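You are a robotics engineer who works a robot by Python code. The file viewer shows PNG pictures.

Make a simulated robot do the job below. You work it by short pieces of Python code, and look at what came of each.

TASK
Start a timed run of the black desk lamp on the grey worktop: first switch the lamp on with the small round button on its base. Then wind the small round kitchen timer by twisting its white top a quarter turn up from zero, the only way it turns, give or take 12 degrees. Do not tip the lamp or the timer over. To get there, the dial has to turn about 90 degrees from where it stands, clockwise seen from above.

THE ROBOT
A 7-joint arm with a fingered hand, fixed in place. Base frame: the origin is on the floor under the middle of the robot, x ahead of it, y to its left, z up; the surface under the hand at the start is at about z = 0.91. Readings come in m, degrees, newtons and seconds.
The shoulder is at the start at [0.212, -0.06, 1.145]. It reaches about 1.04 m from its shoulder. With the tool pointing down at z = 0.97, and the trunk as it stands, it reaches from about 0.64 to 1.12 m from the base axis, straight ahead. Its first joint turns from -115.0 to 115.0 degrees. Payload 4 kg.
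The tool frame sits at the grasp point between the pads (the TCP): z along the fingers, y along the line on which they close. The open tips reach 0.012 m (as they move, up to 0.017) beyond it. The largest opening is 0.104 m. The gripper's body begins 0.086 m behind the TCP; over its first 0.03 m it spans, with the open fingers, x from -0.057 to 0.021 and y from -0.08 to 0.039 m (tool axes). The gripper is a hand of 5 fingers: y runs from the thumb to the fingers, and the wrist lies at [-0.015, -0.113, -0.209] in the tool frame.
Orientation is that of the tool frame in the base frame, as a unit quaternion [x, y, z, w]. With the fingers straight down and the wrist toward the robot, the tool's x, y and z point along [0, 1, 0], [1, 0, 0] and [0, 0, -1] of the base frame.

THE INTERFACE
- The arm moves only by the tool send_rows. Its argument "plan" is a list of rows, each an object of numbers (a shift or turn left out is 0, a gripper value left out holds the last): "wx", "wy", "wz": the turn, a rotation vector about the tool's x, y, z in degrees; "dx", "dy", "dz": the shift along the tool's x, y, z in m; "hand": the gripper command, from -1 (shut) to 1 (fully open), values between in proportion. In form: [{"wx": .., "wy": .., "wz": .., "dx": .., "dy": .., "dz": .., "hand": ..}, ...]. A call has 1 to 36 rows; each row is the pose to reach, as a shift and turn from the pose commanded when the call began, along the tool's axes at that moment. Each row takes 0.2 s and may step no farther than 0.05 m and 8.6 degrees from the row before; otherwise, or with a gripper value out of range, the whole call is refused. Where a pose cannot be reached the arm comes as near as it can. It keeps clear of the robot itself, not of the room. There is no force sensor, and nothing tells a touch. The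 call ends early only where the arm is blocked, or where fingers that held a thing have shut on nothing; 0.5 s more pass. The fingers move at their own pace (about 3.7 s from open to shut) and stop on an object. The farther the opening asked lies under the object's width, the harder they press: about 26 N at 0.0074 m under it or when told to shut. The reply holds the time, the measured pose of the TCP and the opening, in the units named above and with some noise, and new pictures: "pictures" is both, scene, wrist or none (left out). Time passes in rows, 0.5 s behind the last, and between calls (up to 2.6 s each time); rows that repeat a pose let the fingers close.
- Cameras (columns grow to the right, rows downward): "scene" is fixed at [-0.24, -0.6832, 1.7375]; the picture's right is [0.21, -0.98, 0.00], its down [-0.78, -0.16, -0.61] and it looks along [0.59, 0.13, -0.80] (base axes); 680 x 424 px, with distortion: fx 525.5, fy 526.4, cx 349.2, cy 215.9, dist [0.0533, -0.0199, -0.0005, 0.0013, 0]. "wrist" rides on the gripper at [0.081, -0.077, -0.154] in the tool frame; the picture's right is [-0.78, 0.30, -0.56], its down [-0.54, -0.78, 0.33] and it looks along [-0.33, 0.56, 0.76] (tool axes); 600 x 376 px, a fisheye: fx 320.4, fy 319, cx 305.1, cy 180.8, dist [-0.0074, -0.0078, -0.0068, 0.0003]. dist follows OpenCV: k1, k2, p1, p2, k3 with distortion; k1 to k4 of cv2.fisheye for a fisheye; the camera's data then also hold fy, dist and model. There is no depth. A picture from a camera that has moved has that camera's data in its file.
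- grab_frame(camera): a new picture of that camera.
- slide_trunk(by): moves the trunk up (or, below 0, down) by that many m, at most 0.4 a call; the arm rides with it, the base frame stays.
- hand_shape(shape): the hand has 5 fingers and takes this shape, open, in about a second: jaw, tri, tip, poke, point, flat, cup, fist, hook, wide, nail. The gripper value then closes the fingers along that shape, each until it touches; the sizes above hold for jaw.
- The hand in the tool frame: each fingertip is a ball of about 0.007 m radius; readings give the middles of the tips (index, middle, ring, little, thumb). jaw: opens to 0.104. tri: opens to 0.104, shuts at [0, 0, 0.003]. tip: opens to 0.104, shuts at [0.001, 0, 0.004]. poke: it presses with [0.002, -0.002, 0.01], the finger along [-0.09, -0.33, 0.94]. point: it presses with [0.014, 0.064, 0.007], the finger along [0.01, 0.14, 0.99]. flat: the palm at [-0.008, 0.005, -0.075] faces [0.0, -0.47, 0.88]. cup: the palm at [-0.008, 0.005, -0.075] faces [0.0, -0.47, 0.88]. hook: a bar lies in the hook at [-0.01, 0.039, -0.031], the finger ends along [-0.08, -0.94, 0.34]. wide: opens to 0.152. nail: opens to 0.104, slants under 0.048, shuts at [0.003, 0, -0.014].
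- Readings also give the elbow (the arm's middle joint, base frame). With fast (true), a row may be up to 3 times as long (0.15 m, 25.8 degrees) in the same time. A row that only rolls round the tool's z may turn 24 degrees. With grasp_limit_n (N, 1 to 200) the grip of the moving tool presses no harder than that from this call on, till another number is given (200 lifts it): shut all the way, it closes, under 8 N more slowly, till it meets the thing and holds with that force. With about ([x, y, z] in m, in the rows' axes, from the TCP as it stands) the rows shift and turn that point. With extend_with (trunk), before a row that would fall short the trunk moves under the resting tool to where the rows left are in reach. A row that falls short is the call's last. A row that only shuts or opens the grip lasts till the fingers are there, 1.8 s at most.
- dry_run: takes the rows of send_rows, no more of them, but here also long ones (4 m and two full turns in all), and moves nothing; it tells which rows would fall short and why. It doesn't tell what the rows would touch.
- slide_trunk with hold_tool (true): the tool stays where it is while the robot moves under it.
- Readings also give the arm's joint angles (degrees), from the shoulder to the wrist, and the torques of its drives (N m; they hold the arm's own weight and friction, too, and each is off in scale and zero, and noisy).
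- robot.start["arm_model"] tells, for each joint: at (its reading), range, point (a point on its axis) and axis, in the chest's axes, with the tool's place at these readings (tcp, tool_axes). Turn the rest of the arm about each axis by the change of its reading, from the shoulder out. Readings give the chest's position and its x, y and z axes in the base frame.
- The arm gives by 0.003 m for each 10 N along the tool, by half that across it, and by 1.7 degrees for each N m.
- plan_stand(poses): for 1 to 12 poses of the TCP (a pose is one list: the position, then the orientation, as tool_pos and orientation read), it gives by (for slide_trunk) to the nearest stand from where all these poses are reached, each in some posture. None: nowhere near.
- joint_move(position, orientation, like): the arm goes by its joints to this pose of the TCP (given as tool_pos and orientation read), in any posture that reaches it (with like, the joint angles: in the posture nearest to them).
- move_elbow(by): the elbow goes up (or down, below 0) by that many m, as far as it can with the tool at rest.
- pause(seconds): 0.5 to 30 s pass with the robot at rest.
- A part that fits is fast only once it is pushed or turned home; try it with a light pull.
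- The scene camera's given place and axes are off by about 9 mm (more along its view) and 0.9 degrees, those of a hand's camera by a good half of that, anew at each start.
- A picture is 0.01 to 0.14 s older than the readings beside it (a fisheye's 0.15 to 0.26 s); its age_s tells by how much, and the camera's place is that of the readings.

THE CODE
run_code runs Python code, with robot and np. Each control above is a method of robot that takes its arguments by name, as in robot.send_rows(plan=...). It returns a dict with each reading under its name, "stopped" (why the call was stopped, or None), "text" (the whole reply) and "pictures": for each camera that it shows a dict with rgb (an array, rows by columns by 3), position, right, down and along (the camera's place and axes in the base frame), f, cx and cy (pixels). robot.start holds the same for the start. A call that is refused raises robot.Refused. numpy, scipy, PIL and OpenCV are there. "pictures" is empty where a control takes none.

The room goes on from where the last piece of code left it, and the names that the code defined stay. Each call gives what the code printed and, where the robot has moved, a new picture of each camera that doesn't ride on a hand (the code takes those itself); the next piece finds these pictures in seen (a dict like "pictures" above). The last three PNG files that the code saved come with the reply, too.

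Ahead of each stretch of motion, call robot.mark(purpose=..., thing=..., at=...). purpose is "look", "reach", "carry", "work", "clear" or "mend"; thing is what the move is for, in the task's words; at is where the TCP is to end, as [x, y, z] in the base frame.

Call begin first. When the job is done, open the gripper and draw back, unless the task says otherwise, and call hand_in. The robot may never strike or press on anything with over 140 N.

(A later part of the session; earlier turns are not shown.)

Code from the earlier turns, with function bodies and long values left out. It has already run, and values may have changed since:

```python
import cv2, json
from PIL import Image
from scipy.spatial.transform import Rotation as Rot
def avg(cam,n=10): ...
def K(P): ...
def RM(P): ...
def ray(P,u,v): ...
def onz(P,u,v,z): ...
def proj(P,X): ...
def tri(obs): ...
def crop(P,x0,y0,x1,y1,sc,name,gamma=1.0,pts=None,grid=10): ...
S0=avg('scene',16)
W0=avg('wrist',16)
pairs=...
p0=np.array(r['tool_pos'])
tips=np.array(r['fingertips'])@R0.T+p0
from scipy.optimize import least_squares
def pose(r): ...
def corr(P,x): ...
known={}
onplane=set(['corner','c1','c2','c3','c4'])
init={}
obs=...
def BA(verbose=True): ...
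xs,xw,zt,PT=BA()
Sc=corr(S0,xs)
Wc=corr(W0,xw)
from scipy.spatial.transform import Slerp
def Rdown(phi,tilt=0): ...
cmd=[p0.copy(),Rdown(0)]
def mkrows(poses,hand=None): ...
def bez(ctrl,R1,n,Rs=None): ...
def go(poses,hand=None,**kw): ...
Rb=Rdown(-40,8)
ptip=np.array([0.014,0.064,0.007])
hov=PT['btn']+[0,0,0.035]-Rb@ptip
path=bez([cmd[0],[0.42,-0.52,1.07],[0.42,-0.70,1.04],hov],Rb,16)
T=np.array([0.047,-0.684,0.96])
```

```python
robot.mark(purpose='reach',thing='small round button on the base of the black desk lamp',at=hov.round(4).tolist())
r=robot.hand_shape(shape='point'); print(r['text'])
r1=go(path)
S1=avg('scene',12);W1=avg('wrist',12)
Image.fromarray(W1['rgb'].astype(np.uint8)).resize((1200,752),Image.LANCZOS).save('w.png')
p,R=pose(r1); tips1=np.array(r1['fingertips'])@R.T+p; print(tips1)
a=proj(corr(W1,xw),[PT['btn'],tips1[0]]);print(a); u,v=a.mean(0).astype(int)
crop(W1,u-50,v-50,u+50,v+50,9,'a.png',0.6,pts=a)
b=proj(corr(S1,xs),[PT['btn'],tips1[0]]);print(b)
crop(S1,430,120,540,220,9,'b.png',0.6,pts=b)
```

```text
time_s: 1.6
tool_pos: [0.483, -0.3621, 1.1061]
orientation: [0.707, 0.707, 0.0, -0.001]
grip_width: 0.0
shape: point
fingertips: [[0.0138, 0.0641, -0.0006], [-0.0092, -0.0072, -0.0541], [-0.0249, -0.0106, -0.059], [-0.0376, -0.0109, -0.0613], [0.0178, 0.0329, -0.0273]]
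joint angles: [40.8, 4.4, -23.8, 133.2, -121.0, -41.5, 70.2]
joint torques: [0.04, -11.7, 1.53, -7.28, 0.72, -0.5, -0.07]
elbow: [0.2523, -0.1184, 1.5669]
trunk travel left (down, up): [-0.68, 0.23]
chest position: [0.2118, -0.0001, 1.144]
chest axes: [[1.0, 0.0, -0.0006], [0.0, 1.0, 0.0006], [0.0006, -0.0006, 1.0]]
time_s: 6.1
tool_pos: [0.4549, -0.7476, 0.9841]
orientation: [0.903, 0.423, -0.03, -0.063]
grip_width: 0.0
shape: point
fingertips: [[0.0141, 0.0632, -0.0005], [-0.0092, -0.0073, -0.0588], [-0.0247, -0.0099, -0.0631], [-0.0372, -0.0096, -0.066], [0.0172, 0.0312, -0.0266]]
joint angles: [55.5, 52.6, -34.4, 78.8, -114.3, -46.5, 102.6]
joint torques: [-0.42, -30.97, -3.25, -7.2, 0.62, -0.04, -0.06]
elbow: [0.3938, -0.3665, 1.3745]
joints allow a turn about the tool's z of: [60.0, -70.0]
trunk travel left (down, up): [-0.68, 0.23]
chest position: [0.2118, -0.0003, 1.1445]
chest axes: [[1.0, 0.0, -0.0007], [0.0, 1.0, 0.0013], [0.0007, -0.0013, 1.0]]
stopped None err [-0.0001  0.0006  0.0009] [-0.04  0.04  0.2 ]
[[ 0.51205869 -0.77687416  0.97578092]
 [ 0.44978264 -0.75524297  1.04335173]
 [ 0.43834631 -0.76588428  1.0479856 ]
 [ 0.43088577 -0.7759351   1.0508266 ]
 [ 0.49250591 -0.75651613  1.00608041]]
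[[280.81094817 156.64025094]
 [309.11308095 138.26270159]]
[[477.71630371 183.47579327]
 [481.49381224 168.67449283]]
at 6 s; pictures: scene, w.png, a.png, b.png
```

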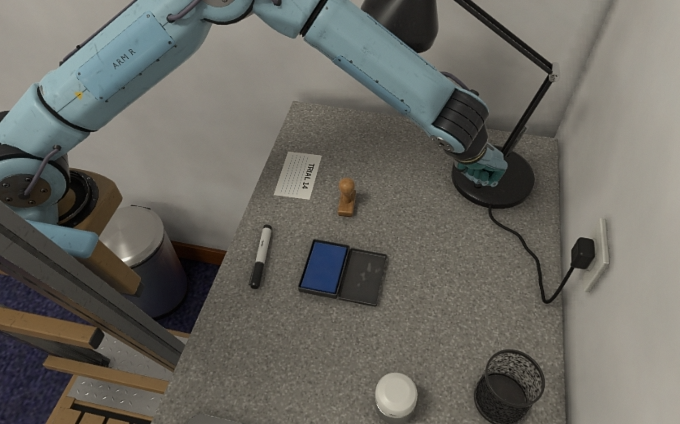

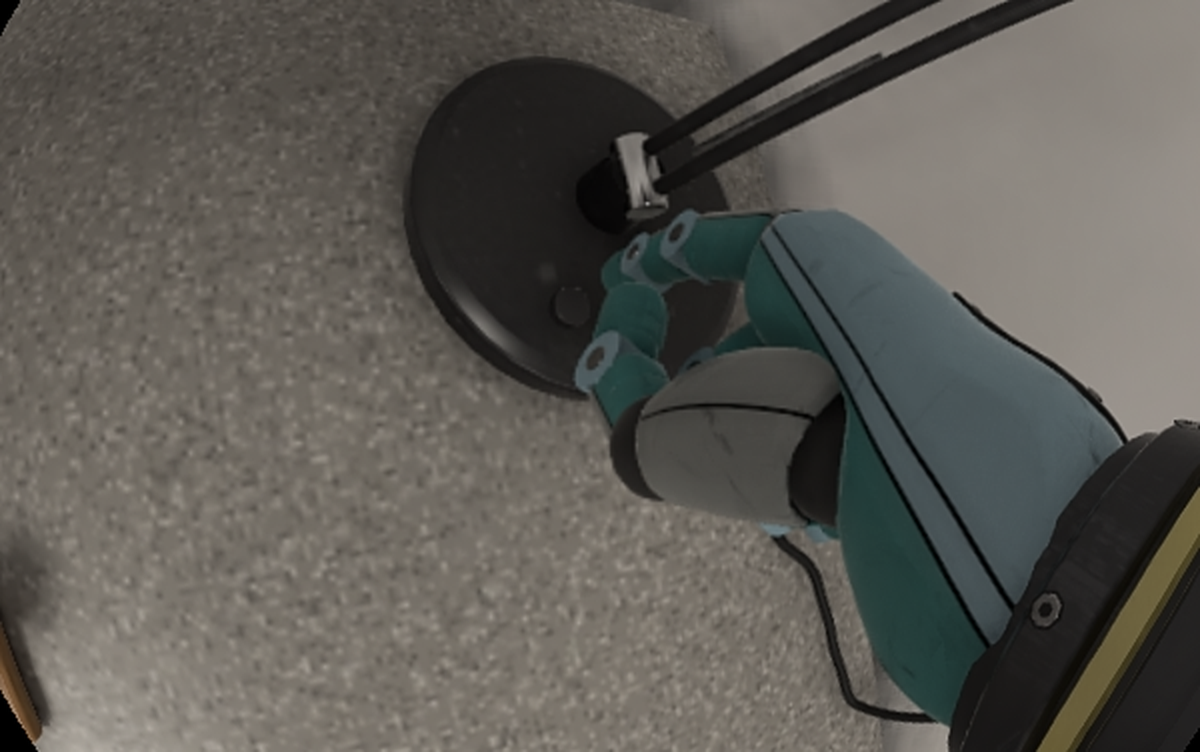

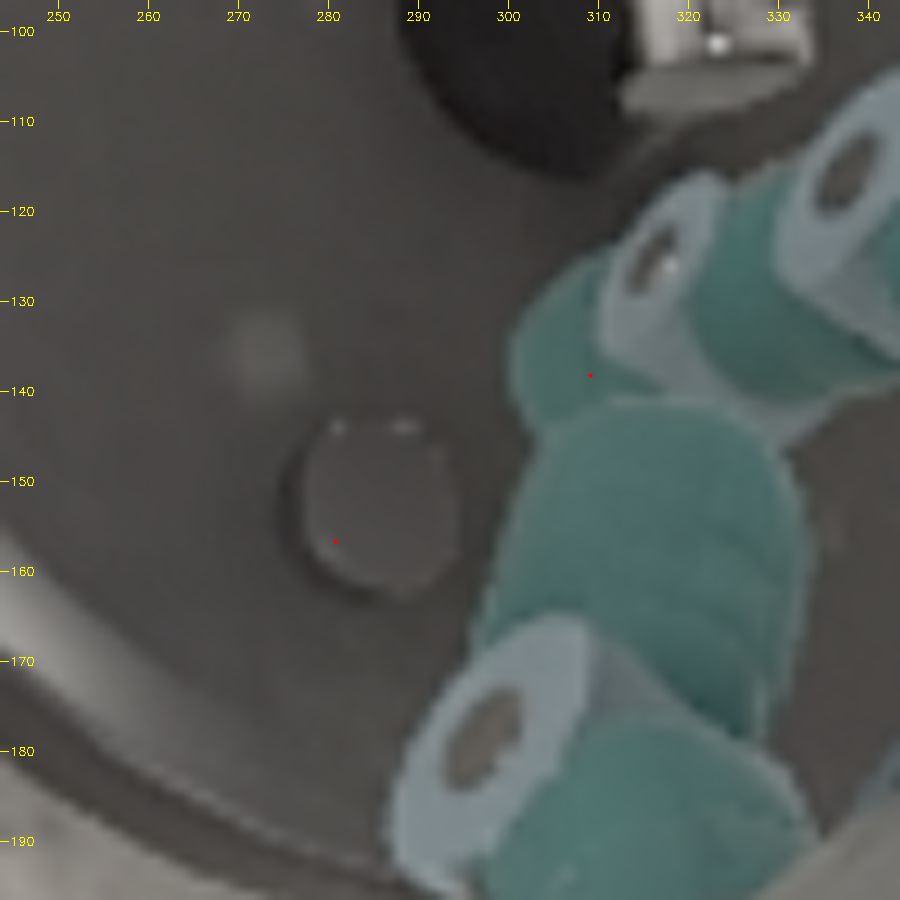

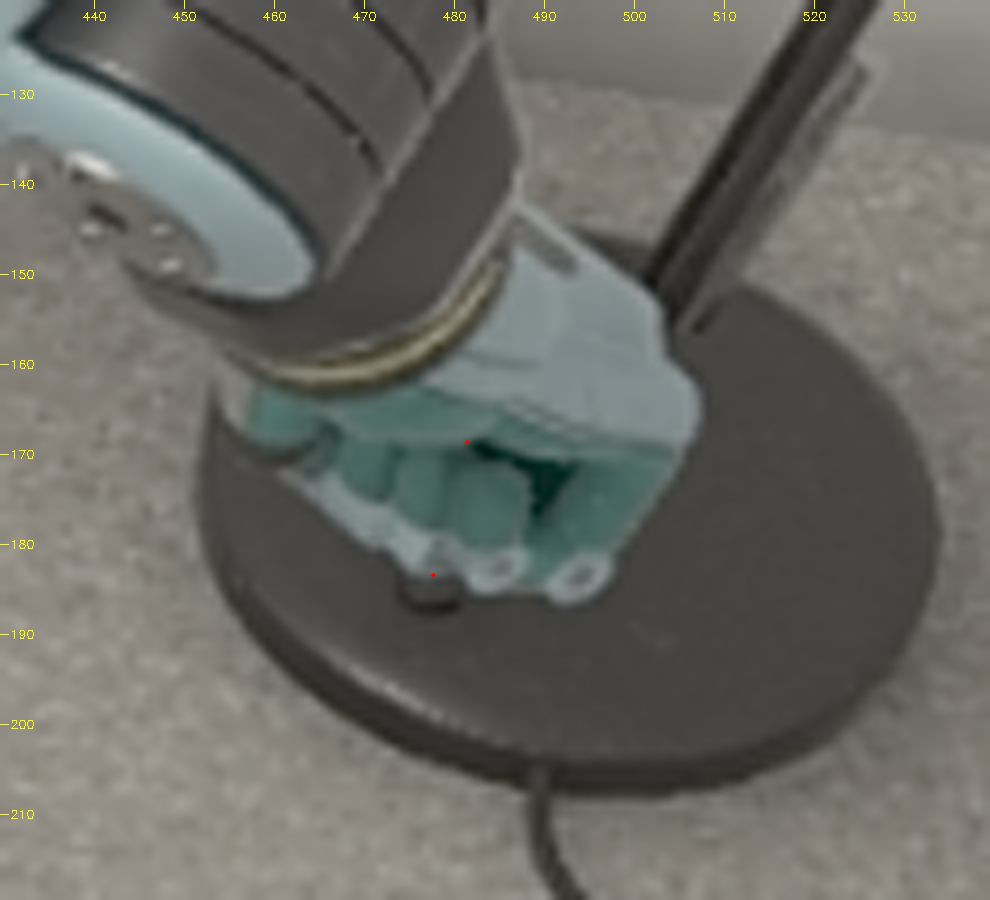

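```python
obs+=[(W1,'btn',285.8,152.6,0.6),(W1,'spot',273.2,136.3,0.8)]
known['t1_0']=tips1[0]; known['t1_4']=tips1[4]
obs+=[(W1,'t1_0',311,136.5,1.5),(W1,'t1_4',316.5,156,2.0)]
xs,xw,zt,PT=BA()
```

```text
cost 7.061505929781183 scene [-0.0015 -0.0069 -0.0057] [ 0.43 -0.44 -0.45] wrist [0.0017 0.006  0.0038] [-0.31  0.51 -0.17] z 0.9087 0.0022
corner [ 0.7083 -0.3276  0.9087] [0.0031 0.0015 0.0022]
c1 [ 0.5413 -0.3659  0.9087] [0.0017 0.0011 0.0022]
c2 [ 0.5459 -0.4427  0.9087] [0.0017 0.001  0.0022]
c3 [ 0.4187 -0.4492  0.9087] [0.0012 0.0009 0.0022]
c4 [ 0.4143 -0.3728  0.9087] [0.0013 0.001  0.0022]
btn [ 0.514  -0.7818  0.9332] [0.0013 0.0021 0.0036]
spot [ 0.5295 -0.7759  0.929 ] [0.0016 0.0021 0.0037]
[('corner', 'r', (-0.1, 0.1)), ('corner', 'f', (0.2, -0.1)), ('c1', 'r', (0.0, 0.0)), ('c1', 'f', (-0.0, -0.0)), ('c2', 'r', (-0.0, 0.1)), ('c2', 'f', (0.0, -0.1)), ('c3', 'r', (0.1, -0.2)), ('c3', 'f', (-0.1, 0.1)), ('c4', 'r', (0.1, -0.0)), ('c4', 'f', (-0.1, 0.0)), ('btn', 'r', (0.0, 0.1)), ('btn', 'f', (0.4, -0.4)), ('spot', 'r', (0.1, -0.1)), ('spot', 'f', (-0.1, 0.2)), ('t0_0', 'r', (-0.1, -0.0)), ('t0_0', 'f', (0.7, -0.1)), ('t0_1', 'r', (-0.3, -0.1)), ('t0_1', 'f', (0.5, 0.1)), ('t0_2', 'r', (-0.3, -0.0)), ('t0_2', 'f', (0.8, 1.3)), ('t0_3', 'r', (0.1, 0.4)), ('t0_3', 'f', (0.2, 0.9)), ('t0_4', 'r', (0.2, -0.6)), ('t0_4', 'f', (0.2, -2.0)), ('btn', 'f', (-0.1, 0.1)), ('spot', 'f', (-0.1, -0.0)), ('t1_0', 'f', (-1.1, 1.3)), ('t1_4', 'f', (-0.0, -0.9))]
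at 6 s; pictures: none, as the robot has not moved
```

```python
def rect(P,c,z,half,res=0.001):
    g=np.arange(-half,half+1)*res; X,Y=np.meshgrid(c[0]+g,c[1]+g)
    uv=proj(P,np.c_[X.ravel(),Y.ravel(),np.full(X.size,z)]).reshape(*X.shape,2).astype(np.float32)
    h,w=P['rgb'].shape[:2]
    if uv[...,0].min()<1 or uv[...,1].min()<1 or uv[...,0].max()>w-2 or uv[...,1].max()>h-2: return None
    im=cv2.remap(np.log(P['rgb'].mean(2)+5).astype(np.float32),uv[...,0],uv[...,1],cv2.INTER_CUBIC)
    return cv2.GaussianBlur(im,(0,0),1.2)-cv2.GaussianBlur(im,(0,0),4)
def cc(P): return corr(P,xw if P['model']=='fisheye' else xs)
def match(Pa,Pb,cs,half=22,srch=8,thr=0.55):
    out=[];A=cc(Pa);B=cc(Pb)
    for c in cs:
        a=rect(A,c,zt,half); b=rect(B,c,zt,half+srch)
        if a is None or b is None or np.abs(a).max()>0.2 or np.abs(b[srch:-srch,srch:-srch]).max()>0.2: continue
        m=cv2.matchTemplate(b,a,cv2.TM_CCOEFF_NORMED); j,i=np.unravel_index(m.argmax(),m.shape)
        if m.max()<thr or min(i,j)==0 or max(i,j)==2*srch: continue
        di=.5*(m[j,i-1]-m[j,i+1])/(m[j,i-1]-2*m[j,i]+m[j,i+1]); dj=.5*(m[j-1,i]-m[j+1,i])/(m[j-1,i]-2*m[j,i]+m[j+1,i])
        d=np.array([i+di-srch,j+dj-srch,0])*.001; X=np.r_[c,zt]
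        out.append((X,proj(A,X)[0],proj(B,X+d)[0],m.max(),d))
    return out
cs=[(x,y) for x in np.arange(.1,.7,.045) for y in np.arange(-.91,-.34,.045)]
def addm(Pa,Pb,tag,mx=14,cs=cs):
    M=match(Pa,Pb,cs); print(tag,len(M))
    if len(M)>mx: M=[M[i] for i in np.linspace(0,len(M)-1,mx).astype(int)]
    for k,(X,a,b,m,d) in enumerate(M):
        print(X[:2].round(3),round(float(m),2),(d[:2]*1000).round(1))
        n='m%s%d'%(tag,k); init[n]=X; onplane.add(n); obs.extend([(Pa,n,*a,0.5),(Pb,n,*b,0.7)])
addm(S0,W1,'a'); addm(S0,W0,'b',8); addm(W0,W1,'c',6)
xs,xw,zt,PT=BA()
```

```text
a 24
[ 0.325 -0.865] 0.93 [-1.6 -1.5]
[ 0.37 -0.82] 0.97 [-1. -1.]
[ 0.415 -0.775] 0.92 [-0.6 -0.5]
[ 0.415 -0.685] 0.92 [-0.6  0.2]
[ 0.415 -0.595] 0.92 [-0.7  0.9]
[ 0.46 -0.73] 0.95 [-0.2 -0.1]
[ 0.46 -0.64] 0.92 [-0.4  0.5]
[ 0.505 -0.685] 0.95 [0.1 0.2]
[ 0.505 -0.595] 0.92 [-0.1  0.8]
[ 0.55  -0.685] 0.89 [0.3 0.2]
[ 0.55  -0.595] 0.92 [0.2 0.7]
[ 0.595 -0.64 ] 0.89 [0.3 0.5]
[ 0.64  -0.685] 0.89 [0.5 0.4]
[ 0.64  -0.595] 0.89 [0.6 0.6]
b 15
[ 0.415 -0.415] 0.94 [-0.  -0.3]
[ 0.46 -0.37] 0.95 [-0.4 -0.6]
[ 0.505 -0.64 ] 0.92 [ 0.2 -0.1]
[ 0.55  -0.415] 0.93 [-0.7  0.1]
[ 0.595 -0.415] 0.93 [-0.3  0.1]
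[ 0.64  -0.505] 0.85 [-0.1  0.1]
[ 0.64  -0.415] 0.87 [-0.5  0.1]
[ 0.685 -0.37 ] 0.86 [-0.6  0.2]
c 5
[ 0.46 -0.64] 0.94 [-0.6  0.8]
[ 0.46  -0.595] 0.77 [-0.6  1. ]
[ 0.505 -0.685] 0.91 [-0.3  0.5]
[ 0.505 -0.64 ] 0.91 [-0.2  0.6]
[ 0.55  -0.685] 0.88 [0.1 0.5]
cost 8.446512583729751 scene [-0.002  -0.0072 -0.0059] [ 0.42 -0.42 -0.45] wrist [0.0013 0.0059 0.0043] [-0.35  0.62 -0.13] z 0.9094 0.0013
corner [ 0.7077 -0.3281  0.9094] [0.0023 0.0011 0.0014]
c1 [ 0.5411 -0.3662  0.9094] [0.0015 0.0009 0.0014]
c2 [ 0.5456 -0.4428  0.9094] [0.0014 0.0009 0.0014]
c3 [ 0.4187 -0.4491  0.9093] [0.0011 0.0008 0.0014]
c4 [ 0.4144 -0.3729  0.9094] [0.0011 0.0008 0.0014]
btn [ 0.5137 -0.7816  0.9336] [0.0009 0.0013 0.0019]
spot [ 0.5291 -0.7758  0.9295] [0.0011 0.0013 0.002 ]
ma0 [ 0.3242 -0.8652  0.9096] [0.0008 0.0011 0.0014]
ma1 [ 0.3694 -0.8202  0.9095] [0.0007 0.001  0.0014]
ma2 [ 0.4146 -0.7751  0.9094] [0.0007 0.0009 0.0014]
ma3 [ 0.4147 -0.6849  0.9094] [0.0007 0.0008 0.0014]
ma4 [ 0.4147 -0.5948  0.9094] [0.0008 0.0007 0.0014]
ma5 [ 0.4598 -0.73    0.9094] [0.0007 0.0009 0.0014]
ma6 [ 0.4597 -0.6399  0.9094] [0.0008 0.0008 0.0014]
ma7 [ 0.5049 -0.685   0.9094] [0.0009 0.0009 0.0014]
ma8 [ 0.5048 -0.595   0.9094] [0.0009 0.0008 0.0014]
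ma9 [ 0.5498 -0.685   0.9094] [0.001  0.0009 0.0014]
ma10 [ 0.5498 -0.5951  0.9094] [0.0011 0.0009 0.0014]
ma11 [ 0.5946 -0.6401  0.9094] [0.0013 0.001  0.0014]
ma12 [ 0.6395 -0.685   0.9094] [0.0016 0.0011 0.0014]
ma13 [ 0.6397 -0.5953  0.9094] [0.0016 0.001  0.0014]
mb0 [ 0.415  -0.4152  0.9094] [0.0011 0.0008 0.0014]
mb1 [ 0.4596 -0.3705  0.9094] [0.0012 0.0008 0.0014]
mb2 [ 0.5048 -0.64    0.9094] [0.0012 0.0011 0.0014]
mb3 [ 0.5493 -0.4151  0.9094] [0.0014 0.0009 0.0014]
mb4 [ 0.5944 -0.4152  0.9094] [0.0016 0.001  0.0014]
mb5 [ 0.6395 -0.5051  0.9094] [0.0017 0.0012 0.0014]
mb6 [ 0.6392 -0.4153  0.9094] [0.0018 0.0011 0.0014]
mb7 [ 0.6841 -0.3703  0.9094] [0.0021 0.0011 0.0014]
mc0 [ 0.4596 -0.6396  0.9094] [0.0008 0.0008 0.0014]
mc1 [ 0.4597 -0.5946  0.9094] [0.0008 0.0008 0.0013]
mc2 [ 0.5045 -0.6847  0.9094] [0.0008 0.0009 0.0014]
mc3 [ 0.5046 -0.6398  0.9094] [0.0008 0.0008 0.0014]
mc4 [ 0.5496 -0.6848  0.9094] [0.001  0.0009 0.0014]
[('corner', 'r', (-0.1, 0.2)), ('corner', 'f', (0.1, -0.1)), ('c1', 'r', (0.0, -0.0)), ('c1', 'f', (-0.0, 0.0)), ('c2', 'r', (-0.0, 0.1)), ('c2', 'f', (0.1, -0.1)), ('c3', 'r', (0.0, -0.3)), ('c3', 'f', (-0.1, 0.3)), ('c4', 'r', (0.1, -0.2)), ('c4', 'f', (-0.1, 0.1)), ('btn', 'r', (-0.1, 0.2)), ('btn', 'f', (0.4, -0.5)), ('spot', 'r', (0.0, -0.1)), ('spot', 'f', (-0.1, 0.1)), ('t0_0', 'r', (-0.1, 0.1)), ('t0_0', 'f', (0.7, -0.3)), ('t0_1', 'r', (-0.3, 0.0)), ('t0_1', 'f', (0.6, -0.1)), ('t0_2', 'r', (-0.3, 0.1)), ('t0_2', 'f', (0.9, 1.1)), ('t0_3', 'r', (0.1, 0.5)), ('t0_3', 'f', (0.4, 0.7)), ('t0_4', 'r', (0.3, -0.5)), ('t0_4', 'f', (0.5, -1.7)), ('btn', 'f', (-0.0, 0.1)), ('spot', 'f', (-0.0, -0.0)), ('t1_0', 'f', (-1.1, 1.1)), ('t1_4', 'f', (0.1, -1.1)), ('ma0', 'r', (0.2, 0.2)), ('ma0', 'f', (-0.4, -0.1)), ('ma1', 'r', (0.1, 0.1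)), ('ma1', 'f', (-0.2, -0.0)), ('ma2', 'r', (0.1, 0.0)), ('ma2', 'f', (-0.1, -0.0)), ('ma3', 'r', (-0.1, -0.0)), ('ma3', 'f', (0.0, 0.0)), ('ma4', 'r', (-0.1, -0.0)), ('ma4', 'f', (0.1, -0.0)), ('ma5', 'r', (-0.0, -0.1)), ('ma5', 'f', (0.0, 0.0)), ('ma6', 'r', (-0.1, -0.1)), ('ma6', 'f', (0.1, 0.0)), ('ma7', 'r', (-0.0, -0.1)), ('ma7', 'f', (0.0, 0.0)), ('ma8', 'r', (-0.0, -0.1)), ('ma8', 'f', (0.0, 0.0)), ('ma9', 'r', (0.0, -0.1)), ('ma9', 'f', (0.0, 0.0)), ('ma10', 'r', (0.0, -0.1)), ('ma10', 'f', (0.0, 0.0)), ('ma11', 'r', (0.0, -0.0)), ('ma11', 'f', (0.0, 0.0)), ('ma12', 'r', (-0.0, -0.0)), ('ma12', 'f', (0.0, 0.0)), ('ma13', 'r', (0.1, -0.0)), ('ma13', 'f', (-0.0, 0.0)), ('mb0', 'r', (0.0, -0.1)), ('mb0', 'f', (-0.1, 0.1)), ('mb1', 'r', (0.1, 0.0)), ('mb1', 'f', (-0.1, -0.0)), ('mb2', 'r', (-0.0, -0.1)), ('mb2', 'f', (0.1, 0.1)), ('mb3', 'r', (-0.1, 0.1)), ('mb3', 'f', (0.1, -0.1)), ('mb4', 'r', (-0.0, 0.0)), ('mb4', 'f', (0.1, -0.0)), ('mb5', 'r', (-0.0, 0.0)), ('mb5', 'f', (0.1, -0.0)), ('mb6', 'r', (-0.0, 0.1)), ('mb6', 'f', (0.1, -0.1)), ('mb7', 'r', (-0.0, 0.1)), ('mb7', 'f', (0.1, -0.1)), ('mc0', 'f', (-0.0, 0.1)), ('mc0', 'f', (-0.0, -0.1)), ('mc1', 'f', (-0.0, 0.1)), ('mc1', 'f', (-0.0, -0.1)), ('mc2', 'f', (0.0, 0.0)), ('mc2', 'f', (-0.0, -0.0)), ('mc3', 'f', (0.1, 0.0)), ('mc3', 'f', (-0.0, 0.0)), ('mc4', 'f', (0.0, -0.1)), ('mc4', 'f', (-0.0, 0.1))]
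at 6 s; pictures: none, as the robot has not moved
```

```python
tgt=cmd[0]+(PT['btn']+[0,0,0.007-0.0065]-tips1[0])
robot.mark(purpose='work',thing='small round button on the base of the black desk lamp',at=tgt.round(4).tolist())
st=cmd[0].copy(); poses=[]
for fxy,h in [(.4,.036),(.85,.026),(1,.016),(1,.009),(1,.005),(1,.002),(1,0)]:
    p=st+(tgt-st)*fxy; p[2]=tgt[2]+h; poses.append((p,Rb))
r2=go(poses)
W2=avg('wrist',4)
Image.fromarray(W2['rgb'].astype(np.uint8)).resize((1200,752),Image.LANCZOS).save('w.png')
p,R=pose(r2); print(np.array(r2['fingertips'])[0]@R.T+p)
```

```text
time_s: 7.7
tool_pos: [0.4539, -0.7525, 0.9464]
orientation: [0.904, 0.423, -0.027, -0.059]
grip_width: 0.0
shape: point
fingertips: [[0.0141, 0.0632, -0.0005], [-0.0092, -0.0073, -0.0588], [-0.0247, -0.0099, -0.0631], [-0.0372, -0.0096, -0.066], [0.0172, 0.0312, -0.0266]]
joint angles: [56.7, 55.7, -32.6, 78.4, -111.0, -44.3, 99.2]
joint torques: [-0.39, -26.4, -1.44, -5.44, 0.18, 0.14, -0.06]
elbow: [0.397, -0.3832, 1.3527]
joints allow a turn about the tool's z of: [60.0, -70.0]
trunk travel left (down, up): [-0.68, 0.23]
chest position: [0.2116, -0.0, 1.1447]
chest axes: [[1.0, 0.0, -0.0005], [0.0, 1.0, 0.0011], [0.0005, -0.0011, 1.0]]
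stopped None err [-0.0028  0.0005  0.0048] [-0.31 -0.47  0.15]
[ 0.5111007  -0.78186892  0.93872889]
at 8 s; pictures: scene, w.png
```

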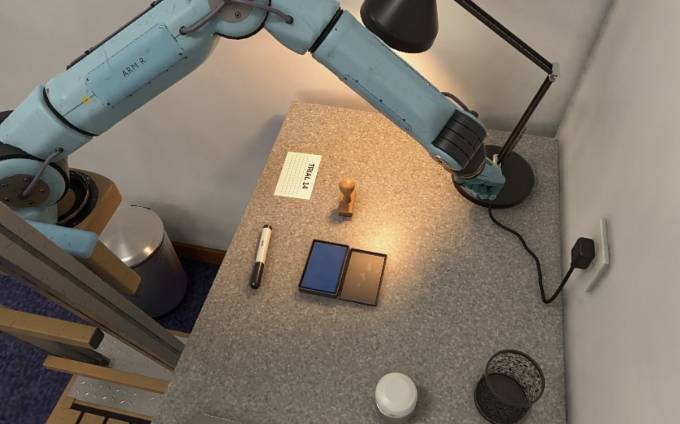

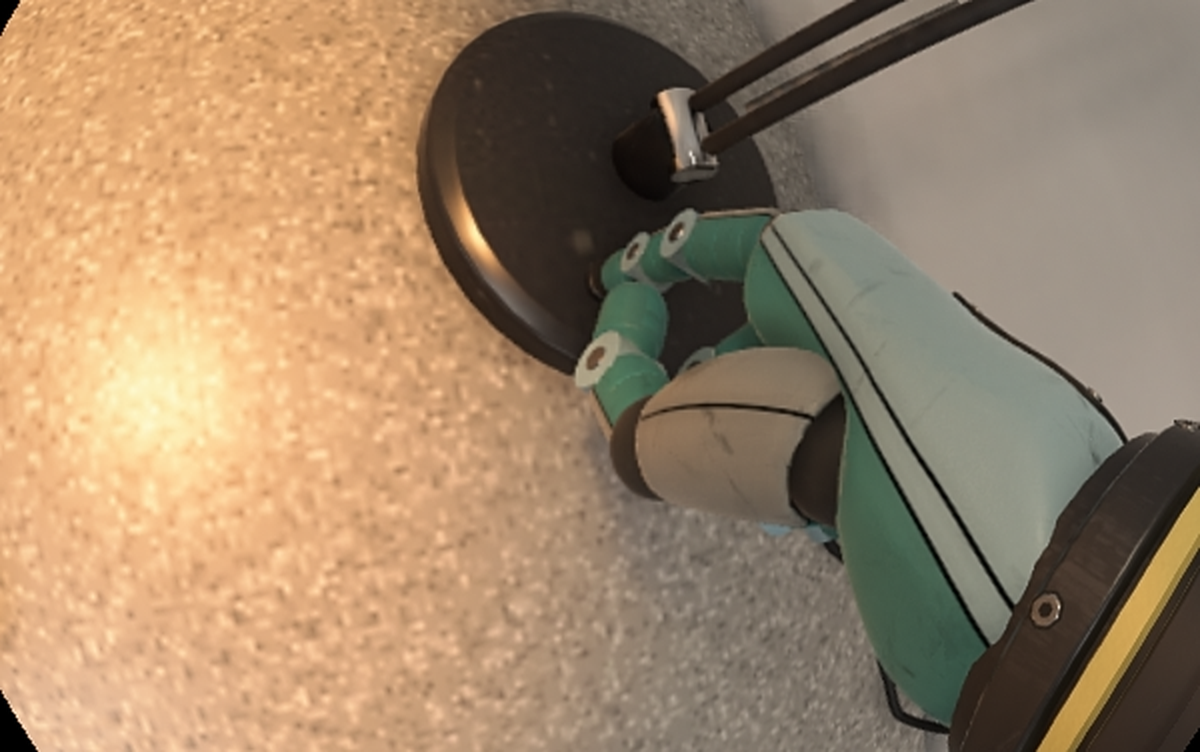

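```python
Sc=cc(S0); print(onz(Sc,396.7,390,.97))
Rt=Rdown(-50); h2=np.array([0.052,-0.688,1.035])
st=cmd[0].copy()
lift=[(st+[0,0,.008],Rb),(st+[0,0,.022],Rb)]
from math import comb
C=np.array([st+[0,0,.022],st+[-.005,0,.09],[0.25,-0.69,1.07],h2]); tt=np.linspace(0,1,400)
B=sum(comb(3,k)*((1-tt)**(3-k)*tt**k)[:,None]*C[k] for k in range(4)); L=np.r_[0,np.cumsum(np.linalg.norm(np.diff(B,axis=0),axis=1))]
sp=np.array([.5,.7,.9,1,1,1,1,1,1,.9,.7,.45,.2]); ss=np.cumsum(sp)/sp.sum(); print(L[-1],L[-1]/sp.sum())
sl=Slerp([0,1],Rot.from_matrix([Rb,Rt]))
path=lift+[(np.array([np.interp(s*L[-1],L,B[:,j]) for j in range(3)]),sl(min(s,1)).as_matrix()) for s in ss]
T=np.array([0.047,-0.688,0.955])
d=robot.dry_run(plan=mkrows(path+[(T,Rt)]+[(T,Rdown(-50-8*i)) for i in range(1,15)])); print(d['text'])
if d['text'].startswith('every row'):
    robot.mark(purpose='reach',thing='white top of the small round kitchen timer',at=h2.tolist())
    r3=go(path)
    W3a=avg('wrist',12)
    r3=robot.hand_shape(shape='tri'); print(r3['text'])
    S3=avg('scene',12);W3=avg('wrist',12)
    Image.fromarray(W3a['rgb'].astype(np.uint8)).resize((1200,752),Image.LANCZOS).save('a.png')
    Image.fromarray(W3['rgb'].astype(np.uint8)).resize((1200,752),Image.LANCZOS).save('w.png')
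```

```text
[ 0.04540759 -0.68874563  0.97      ]
0.4401660459483233 0.04252812038148052
every row is in reach
fingertips at the last pose, as now bent (base frame): [[-0.01, -0.721, 0.956], [0.05, -0.678, 1.014], [0.048, -0.661, 1.019], [0.044, -0.65, 1.022], [0.022, -0.714, 0.983]]
time_s: 11.3
tool_pos: [0.0509, -0.6881, 1.0365]
orientation: [0.939, 0.344, 0.002, -0.002]
grip_width: 0.0
shape: point
fingertips: [[0.0141, 0.0632, -0.0005], [-0.0092, -0.0073, -0.0588], [-0.0247, -0.0099, -0.0631], [-0.0372, -0.0096, -0.066], [0.0172, 0.0312, -0.0266]]
joint angles: [89.8, 42.5, -36.4, 92.8, -107.1, -60.6, 69.3]
joint torques: [0.38, -26.06, -2.18, -7.41, 0.74, -0.61, 0.02]
elbow: [0.1873, -0.3718, 1.4369]
joints allow a turn about the tool's z of: [90.0, -280.0]
trunk travel left (down, up): [-0.68, 0.23]
chest position: [0.2113, -0.0003, 1.145]
chest axes: [[1.0, -0.0001, -0.0003], [0.0001, 1.0, 0.0013], [0.0003, -0.0013, 1.0]]
stopped None err [-0.0011 -0.0001  0.0015] [ 0.29 -0.14  0.24]
time_s: 12.2
tool_pos: [0.0507, -0.6883, 1.0364]
orientation: [0.939, 0.344, 0.002, -0.002]
grip_width: 0.0965
shape: tri
fingertips: [[0.0091, 0.0581, 0.0038], [-0.0089, 0.0549, 0.0046], [-0.0251, -0.0088, -0.0584], [-0.0366, -0.009, -0.0632], [0.002, -0.0532, 0.0027]]
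joint angles: [89.8, 42.6, -36.4, 92.7, -107.1, -60.7, 69.3]
joint torques: [-0.08, -26.92, -2.48, -7.2, 0.84, -0.54, -0.03]
elbow: [0.1873, -0.3718, 1.4369]
trunk travel left (down, up): [-0.68, 0.23]
chest position: [0.2113, -0.0003, 1.145]
chest axes: [[1.0, 0.0, -0.0003], [0.0, 1.0, 0.0013], [0.0003, -0.0013, 1.0]]
at 15 s; pictures: scene, a.png, w.png
```

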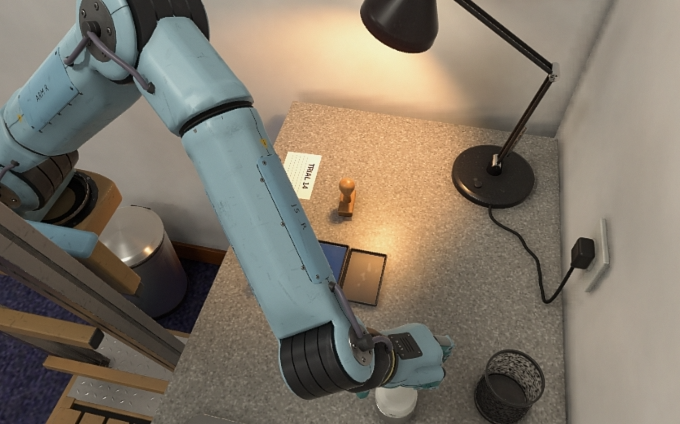

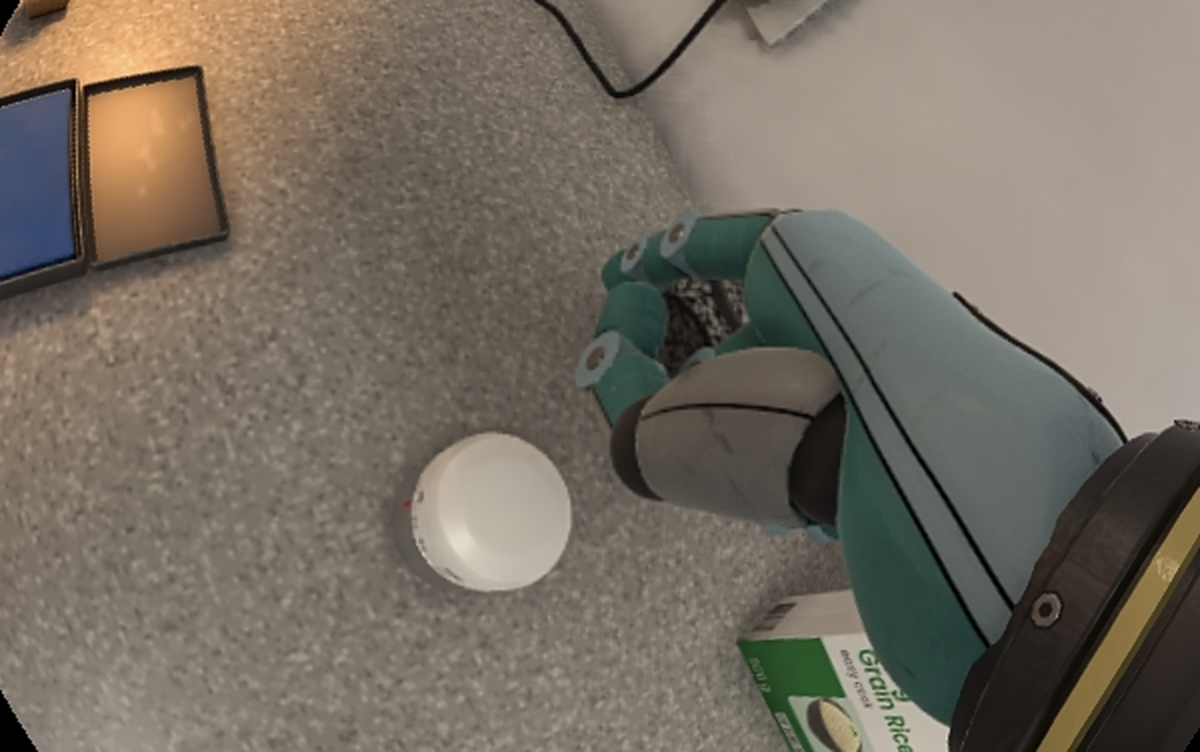

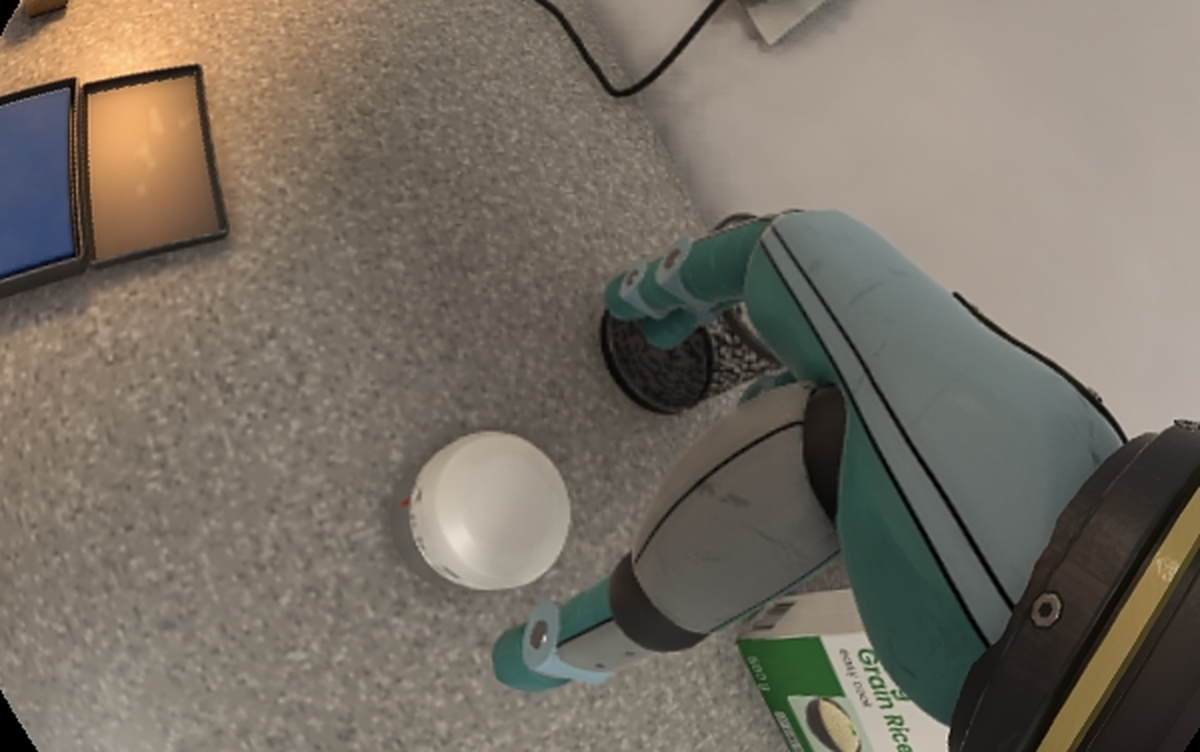

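```python
W3=avg('wrist',24)
cs2=[(x,y) for x in np.arange(0.0,.36,.035) for y in np.arange(-.91,-.4,.035)]
addm(S0,W3,'d',16,cs2)
xs,xw,zt,PT=BA(False); print(xs,xw,zt,PT['btn'])
crop(W3,180,200,300,310,9,'a.png',1.0)
print('rice',onz(cc(W3),369,320,.91),onz(cc(W3),386,300,.91),onz(cc(W3),389,375,.91))
```

```text
d 59
[ 0.035 -0.63 ] 0.92 [1.6 0.6]
[ 0.07 -0.77] 0.72 [1.5 0.6]
[ 0.07  -0.525] 0.95 [ 1.6 -0.1]
[ 0.105 -0.56 ] 0.96 [1.3 0. ]
[ 0.14  -0.665] 0.93 [1.2 0.5]
[ 0.175 -0.805] 0.97 [1.2 0.8]
[ 0.175 -0.665] 0.94 [1.1 0.5]
[ 0.21 -0.91] 0.93 [1.3 0.7]
[ 0.21  -0.805] 0.97 [1.1 0.8]
[ 0.21  -0.665] 0.95 [0.9 0.4]
[ 0.245 -0.805] 0.97 [1.  0.7]
[ 0.245 -0.665] 0.94 [0.7 0.4]
[ 0.28  -0.805] 0.95 [0.9 0.6]
[ 0.28  -0.665] 0.92 [0.5 0.3]
[ 0.315 -0.805] 0.93 [0.8 0.5]
[ 0.315 -0.665] 0.93 [0.5 0.3]
[-0.00262543 -0.00837974 -0.00388639  0.00668043 -0.00678199 -0.00772733] [ 0.00111484  0.00617153  0.00394375 -0.00579527  0.01193881 -0.00215894] 0.9099170018172898 [ 0.51336351 -0.78107591  0.93452455]
rice [-0.09013719 -0.815652    0.91      ] [-0.0846336  -0.85476253  0.91      ] [-0.17352134 -0.80936321  0.91      ]
at 20 s; pictures: a.png
```

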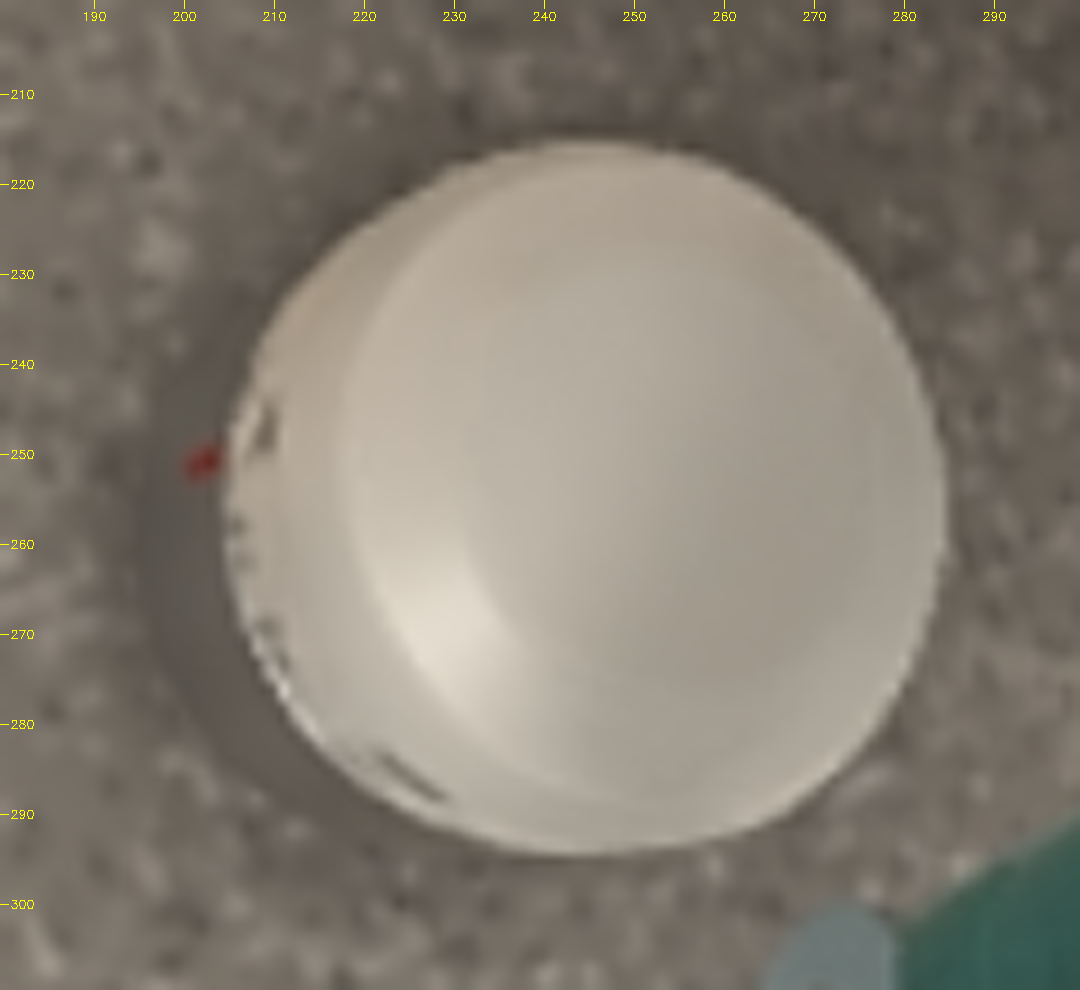

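```python
def wp(l): return [(180+x/9-.5,200+y/9-.5) for x,y in l]
def sp_(l): return [(360+x/13-.5,360+y/13-.5) for x,y in l]
A=cc(W3);Bc=cc(S0)
data=[(A,0,wp([(224,500),(235,600),(290,720),(370,795),(450,833),(240,400),(300,290),(380,213)])),
(A,1,wp([(343,450),(360,560),(420,680),(500,755),(600,795),(360,340),(420,245),(500,185),(948,500),(920,360),(850,250),(930,620)])),
(A,2,wp([(465,550),(500,640),(450,460),(877,500),(650,255)])),
(Bc,0,sp_([(480,757),(380,738),(290,690),(220,590),(600,730),(690,655),(735,560)])),
(Bc,1,sp_([(500,665),(620,625),(700,530),(722,430),(460,165),(340,195),(600,205),(225,400)])),
(Bc,2,sp_([(325,410),(645,410),(480,232),(480,565)]))]
def f(x):
    return np.array([np.linalg.norm(onz(P,u,v,x[3+2*k])[:2]-x[:2])-x[2+2*k] for P,k,l in data for u,v in l])*1000
s=least_squares(f,[.045,-.689,.03,.94,.027,.96,.018,.97],x_scale=.001); TM=s.x; print(TM.round(4),s.fun.round(1))
def circ(c,r,z,n=60): a=np.linspace(0,2*np.pi,n,endpoint=False); return np.c_[c[0]+r*np.cos(a),c[1]+r*np.sin(a),np.full(n,z)]
allp=np.vstack([circ(TM,TM[2+2*k],TM[3+2*k]) for k in range(3)]+[circ(TM,TM[2],zt)])
crop(W3,180,200,300,310,8,'a.png',0.8,pts=proj(A,allp)); crop(S0,360,360,440,424,11,'b.png',.8,pts=proj(Bc,allp))
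def oncyl(P,u,v,r,c=None):
    c=TM[:2] if c is None else c
    d=ray(P,u,v);o=P['position'];a=d[:2]@d[:2];b=2*(o[:2]-c)@d[:2];cq=(o[:2]-c)@(o[:2]-c)-r*r
    t=(-b-np.sqrt(max(b*b-4*a*cq,0)))/2/a;X=o+t*d;return X.round(4),round(float(np.degrees(np.arctan2(X[1]-c[1],X[0]-c[0]))),1)
print('red',oncyl(A,202.2,250.8,TM[2]),'zero',oncyl(A,209,247,TM[2]-.001),'45',oncyl(A,225.5,286,TM[2]-.001),'30',oncyl(Bc,392,414.5,TM[2]-.001))
```

```text
[ 0.046  -0.6876  0.0316  0.9452  0.0282  0.968   0.0193  0.9695] [-0.3  0.2  0.6  0.2 -0.3 -0.6 -0.9 -0.2  0.1 -0.1 -0.1 -0.2 -0.6  0.4
  0.1 -0.1 -0.3  0.1  0.5 -0.2  0.4  1.8  0.3  0.6 -0.3 -0.1 -0.1  0.5
 -0.   0.1  0.3  0.6  0.4  0.1 -0.3 -0.4 -0.1  0.2 -0.   0.4 -1.9 -0.3
  0.4 -1.1]
red (array([ 0.0622, -0.6605,  0.9393]), 59.0) zero (array([ 0.0627, -0.662 ,  0.9538]), 56.8) 45 (array([ 0.0307, -0.6611,  0.9548]), 119.9) 30 (array([ 0.0153, -0.6873,  0.9547]), 179.5)
at 20 s; pictures: a.png, b.png
```

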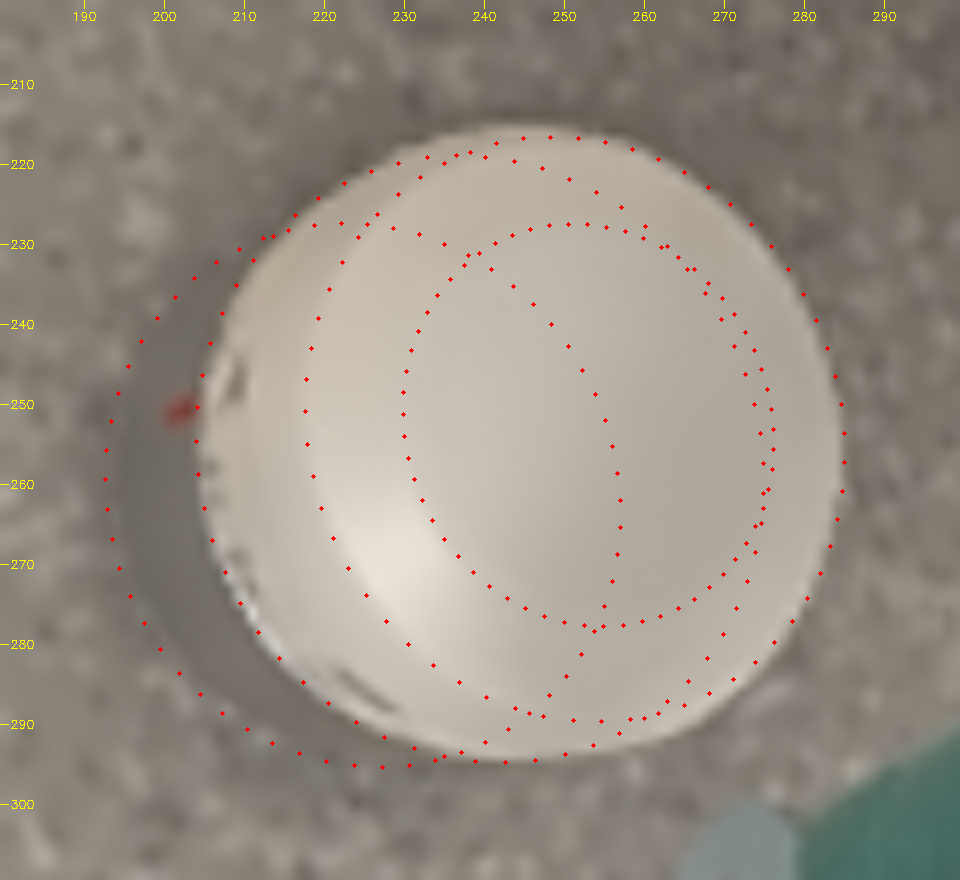

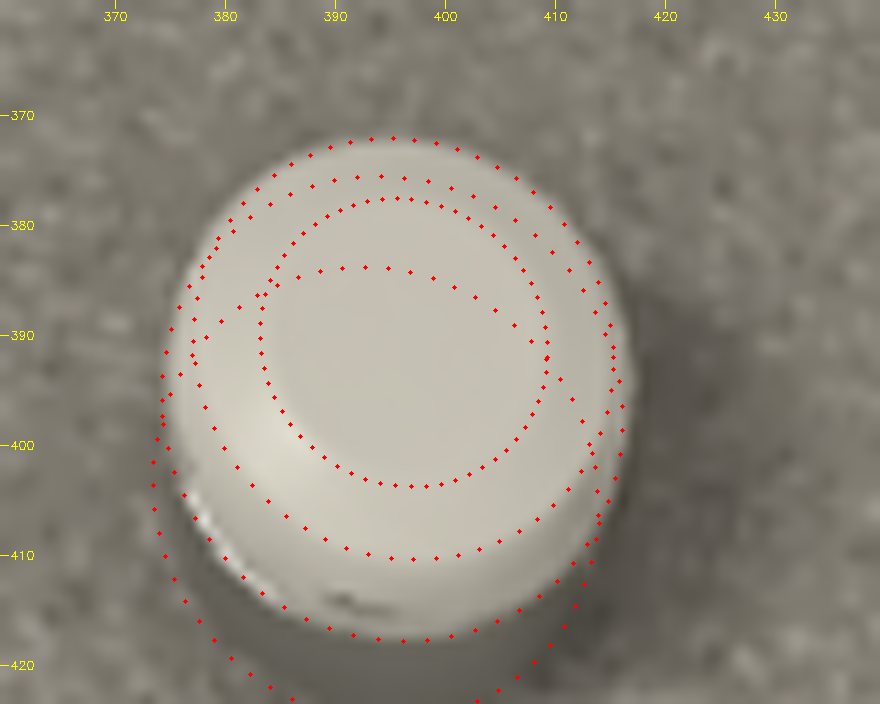

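```python
off=np.array([-0.0012,-0.0002,0.0014])
G=np.array([TM[0],TM[1],0.9605])
robot.mark(purpose='reach',thing='white top of the small round kitchen timer',at=G.round(4).tolist())
path=bez([cmd[0],G-off+[0,0,.05],G-off],Rt,7)
r4=go(path+[path[-1]],hand=list(np.linspace(.93,.55,7))+[-1],grasp_limit_n=15)
W4=avg('wrist',8)
p,R=pose(r4); print(np.array(r4['fingertips'])@R.T+p)
Image.fromarray(W4['rgb'].astype(np.uint8)).resize((1200,752),Image.LANCZOS).save('w.png')
crop(W4,200,150,360,310,6,'a.png',0.8,pts=proj(cc(W4),allp),grid=20)
```

```text
time_s: 23.5
tool_pos: [0.0439, -0.6884, 0.9601]
orientation: [0.939, 0.344, 0.002, -0.002]
grip_width: 0.0542
shape: tri
fingertips: [[0.0092, 0.0343, 0.0039], [-0.0088, 0.0342, 0.0045], [-0.0246, -0.0065, -0.0629], [-0.0364, -0.0071, -0.0678], [-0.0003, -0.0359, 0.003]]
joint angles: [92.0, 48.9, -33.6, 93.9, -100.7, -57.9, 61.3]
joint torques: [-0.12, -28.0, -2.52, -6.41, 0.7, -0.73, 0.0]
elbow: [0.1764, -0.4027, 1.3992]
joints allow a turn about the tool's z of: [240.0, -280.0]
trunk travel left (down, up): [-0.68, 0.23]
chest position: [0.2113, -0.0003, 1.145]
chest axes: [[1.0, 0.0, -0.0003], [0.0, 1.0, 0.0013], [0.0003, -0.0013, 1.0]]
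stopped None err [-0.0033 -0.001   0.001 ] [ 0.29 -0.14  0.24]
[[ 0.0730897  -0.70861936  0.95616565]
 [ 0.05928649 -0.72016762  0.95547352]
 [ 0.02077327 -0.69965226  1.02288822]
 [ 0.01136665 -0.70684199  1.02772902]
 [ 0.02048681 -0.66117466  0.95718394]]
at 23 s; pictures: scene, w.png, a.png
```

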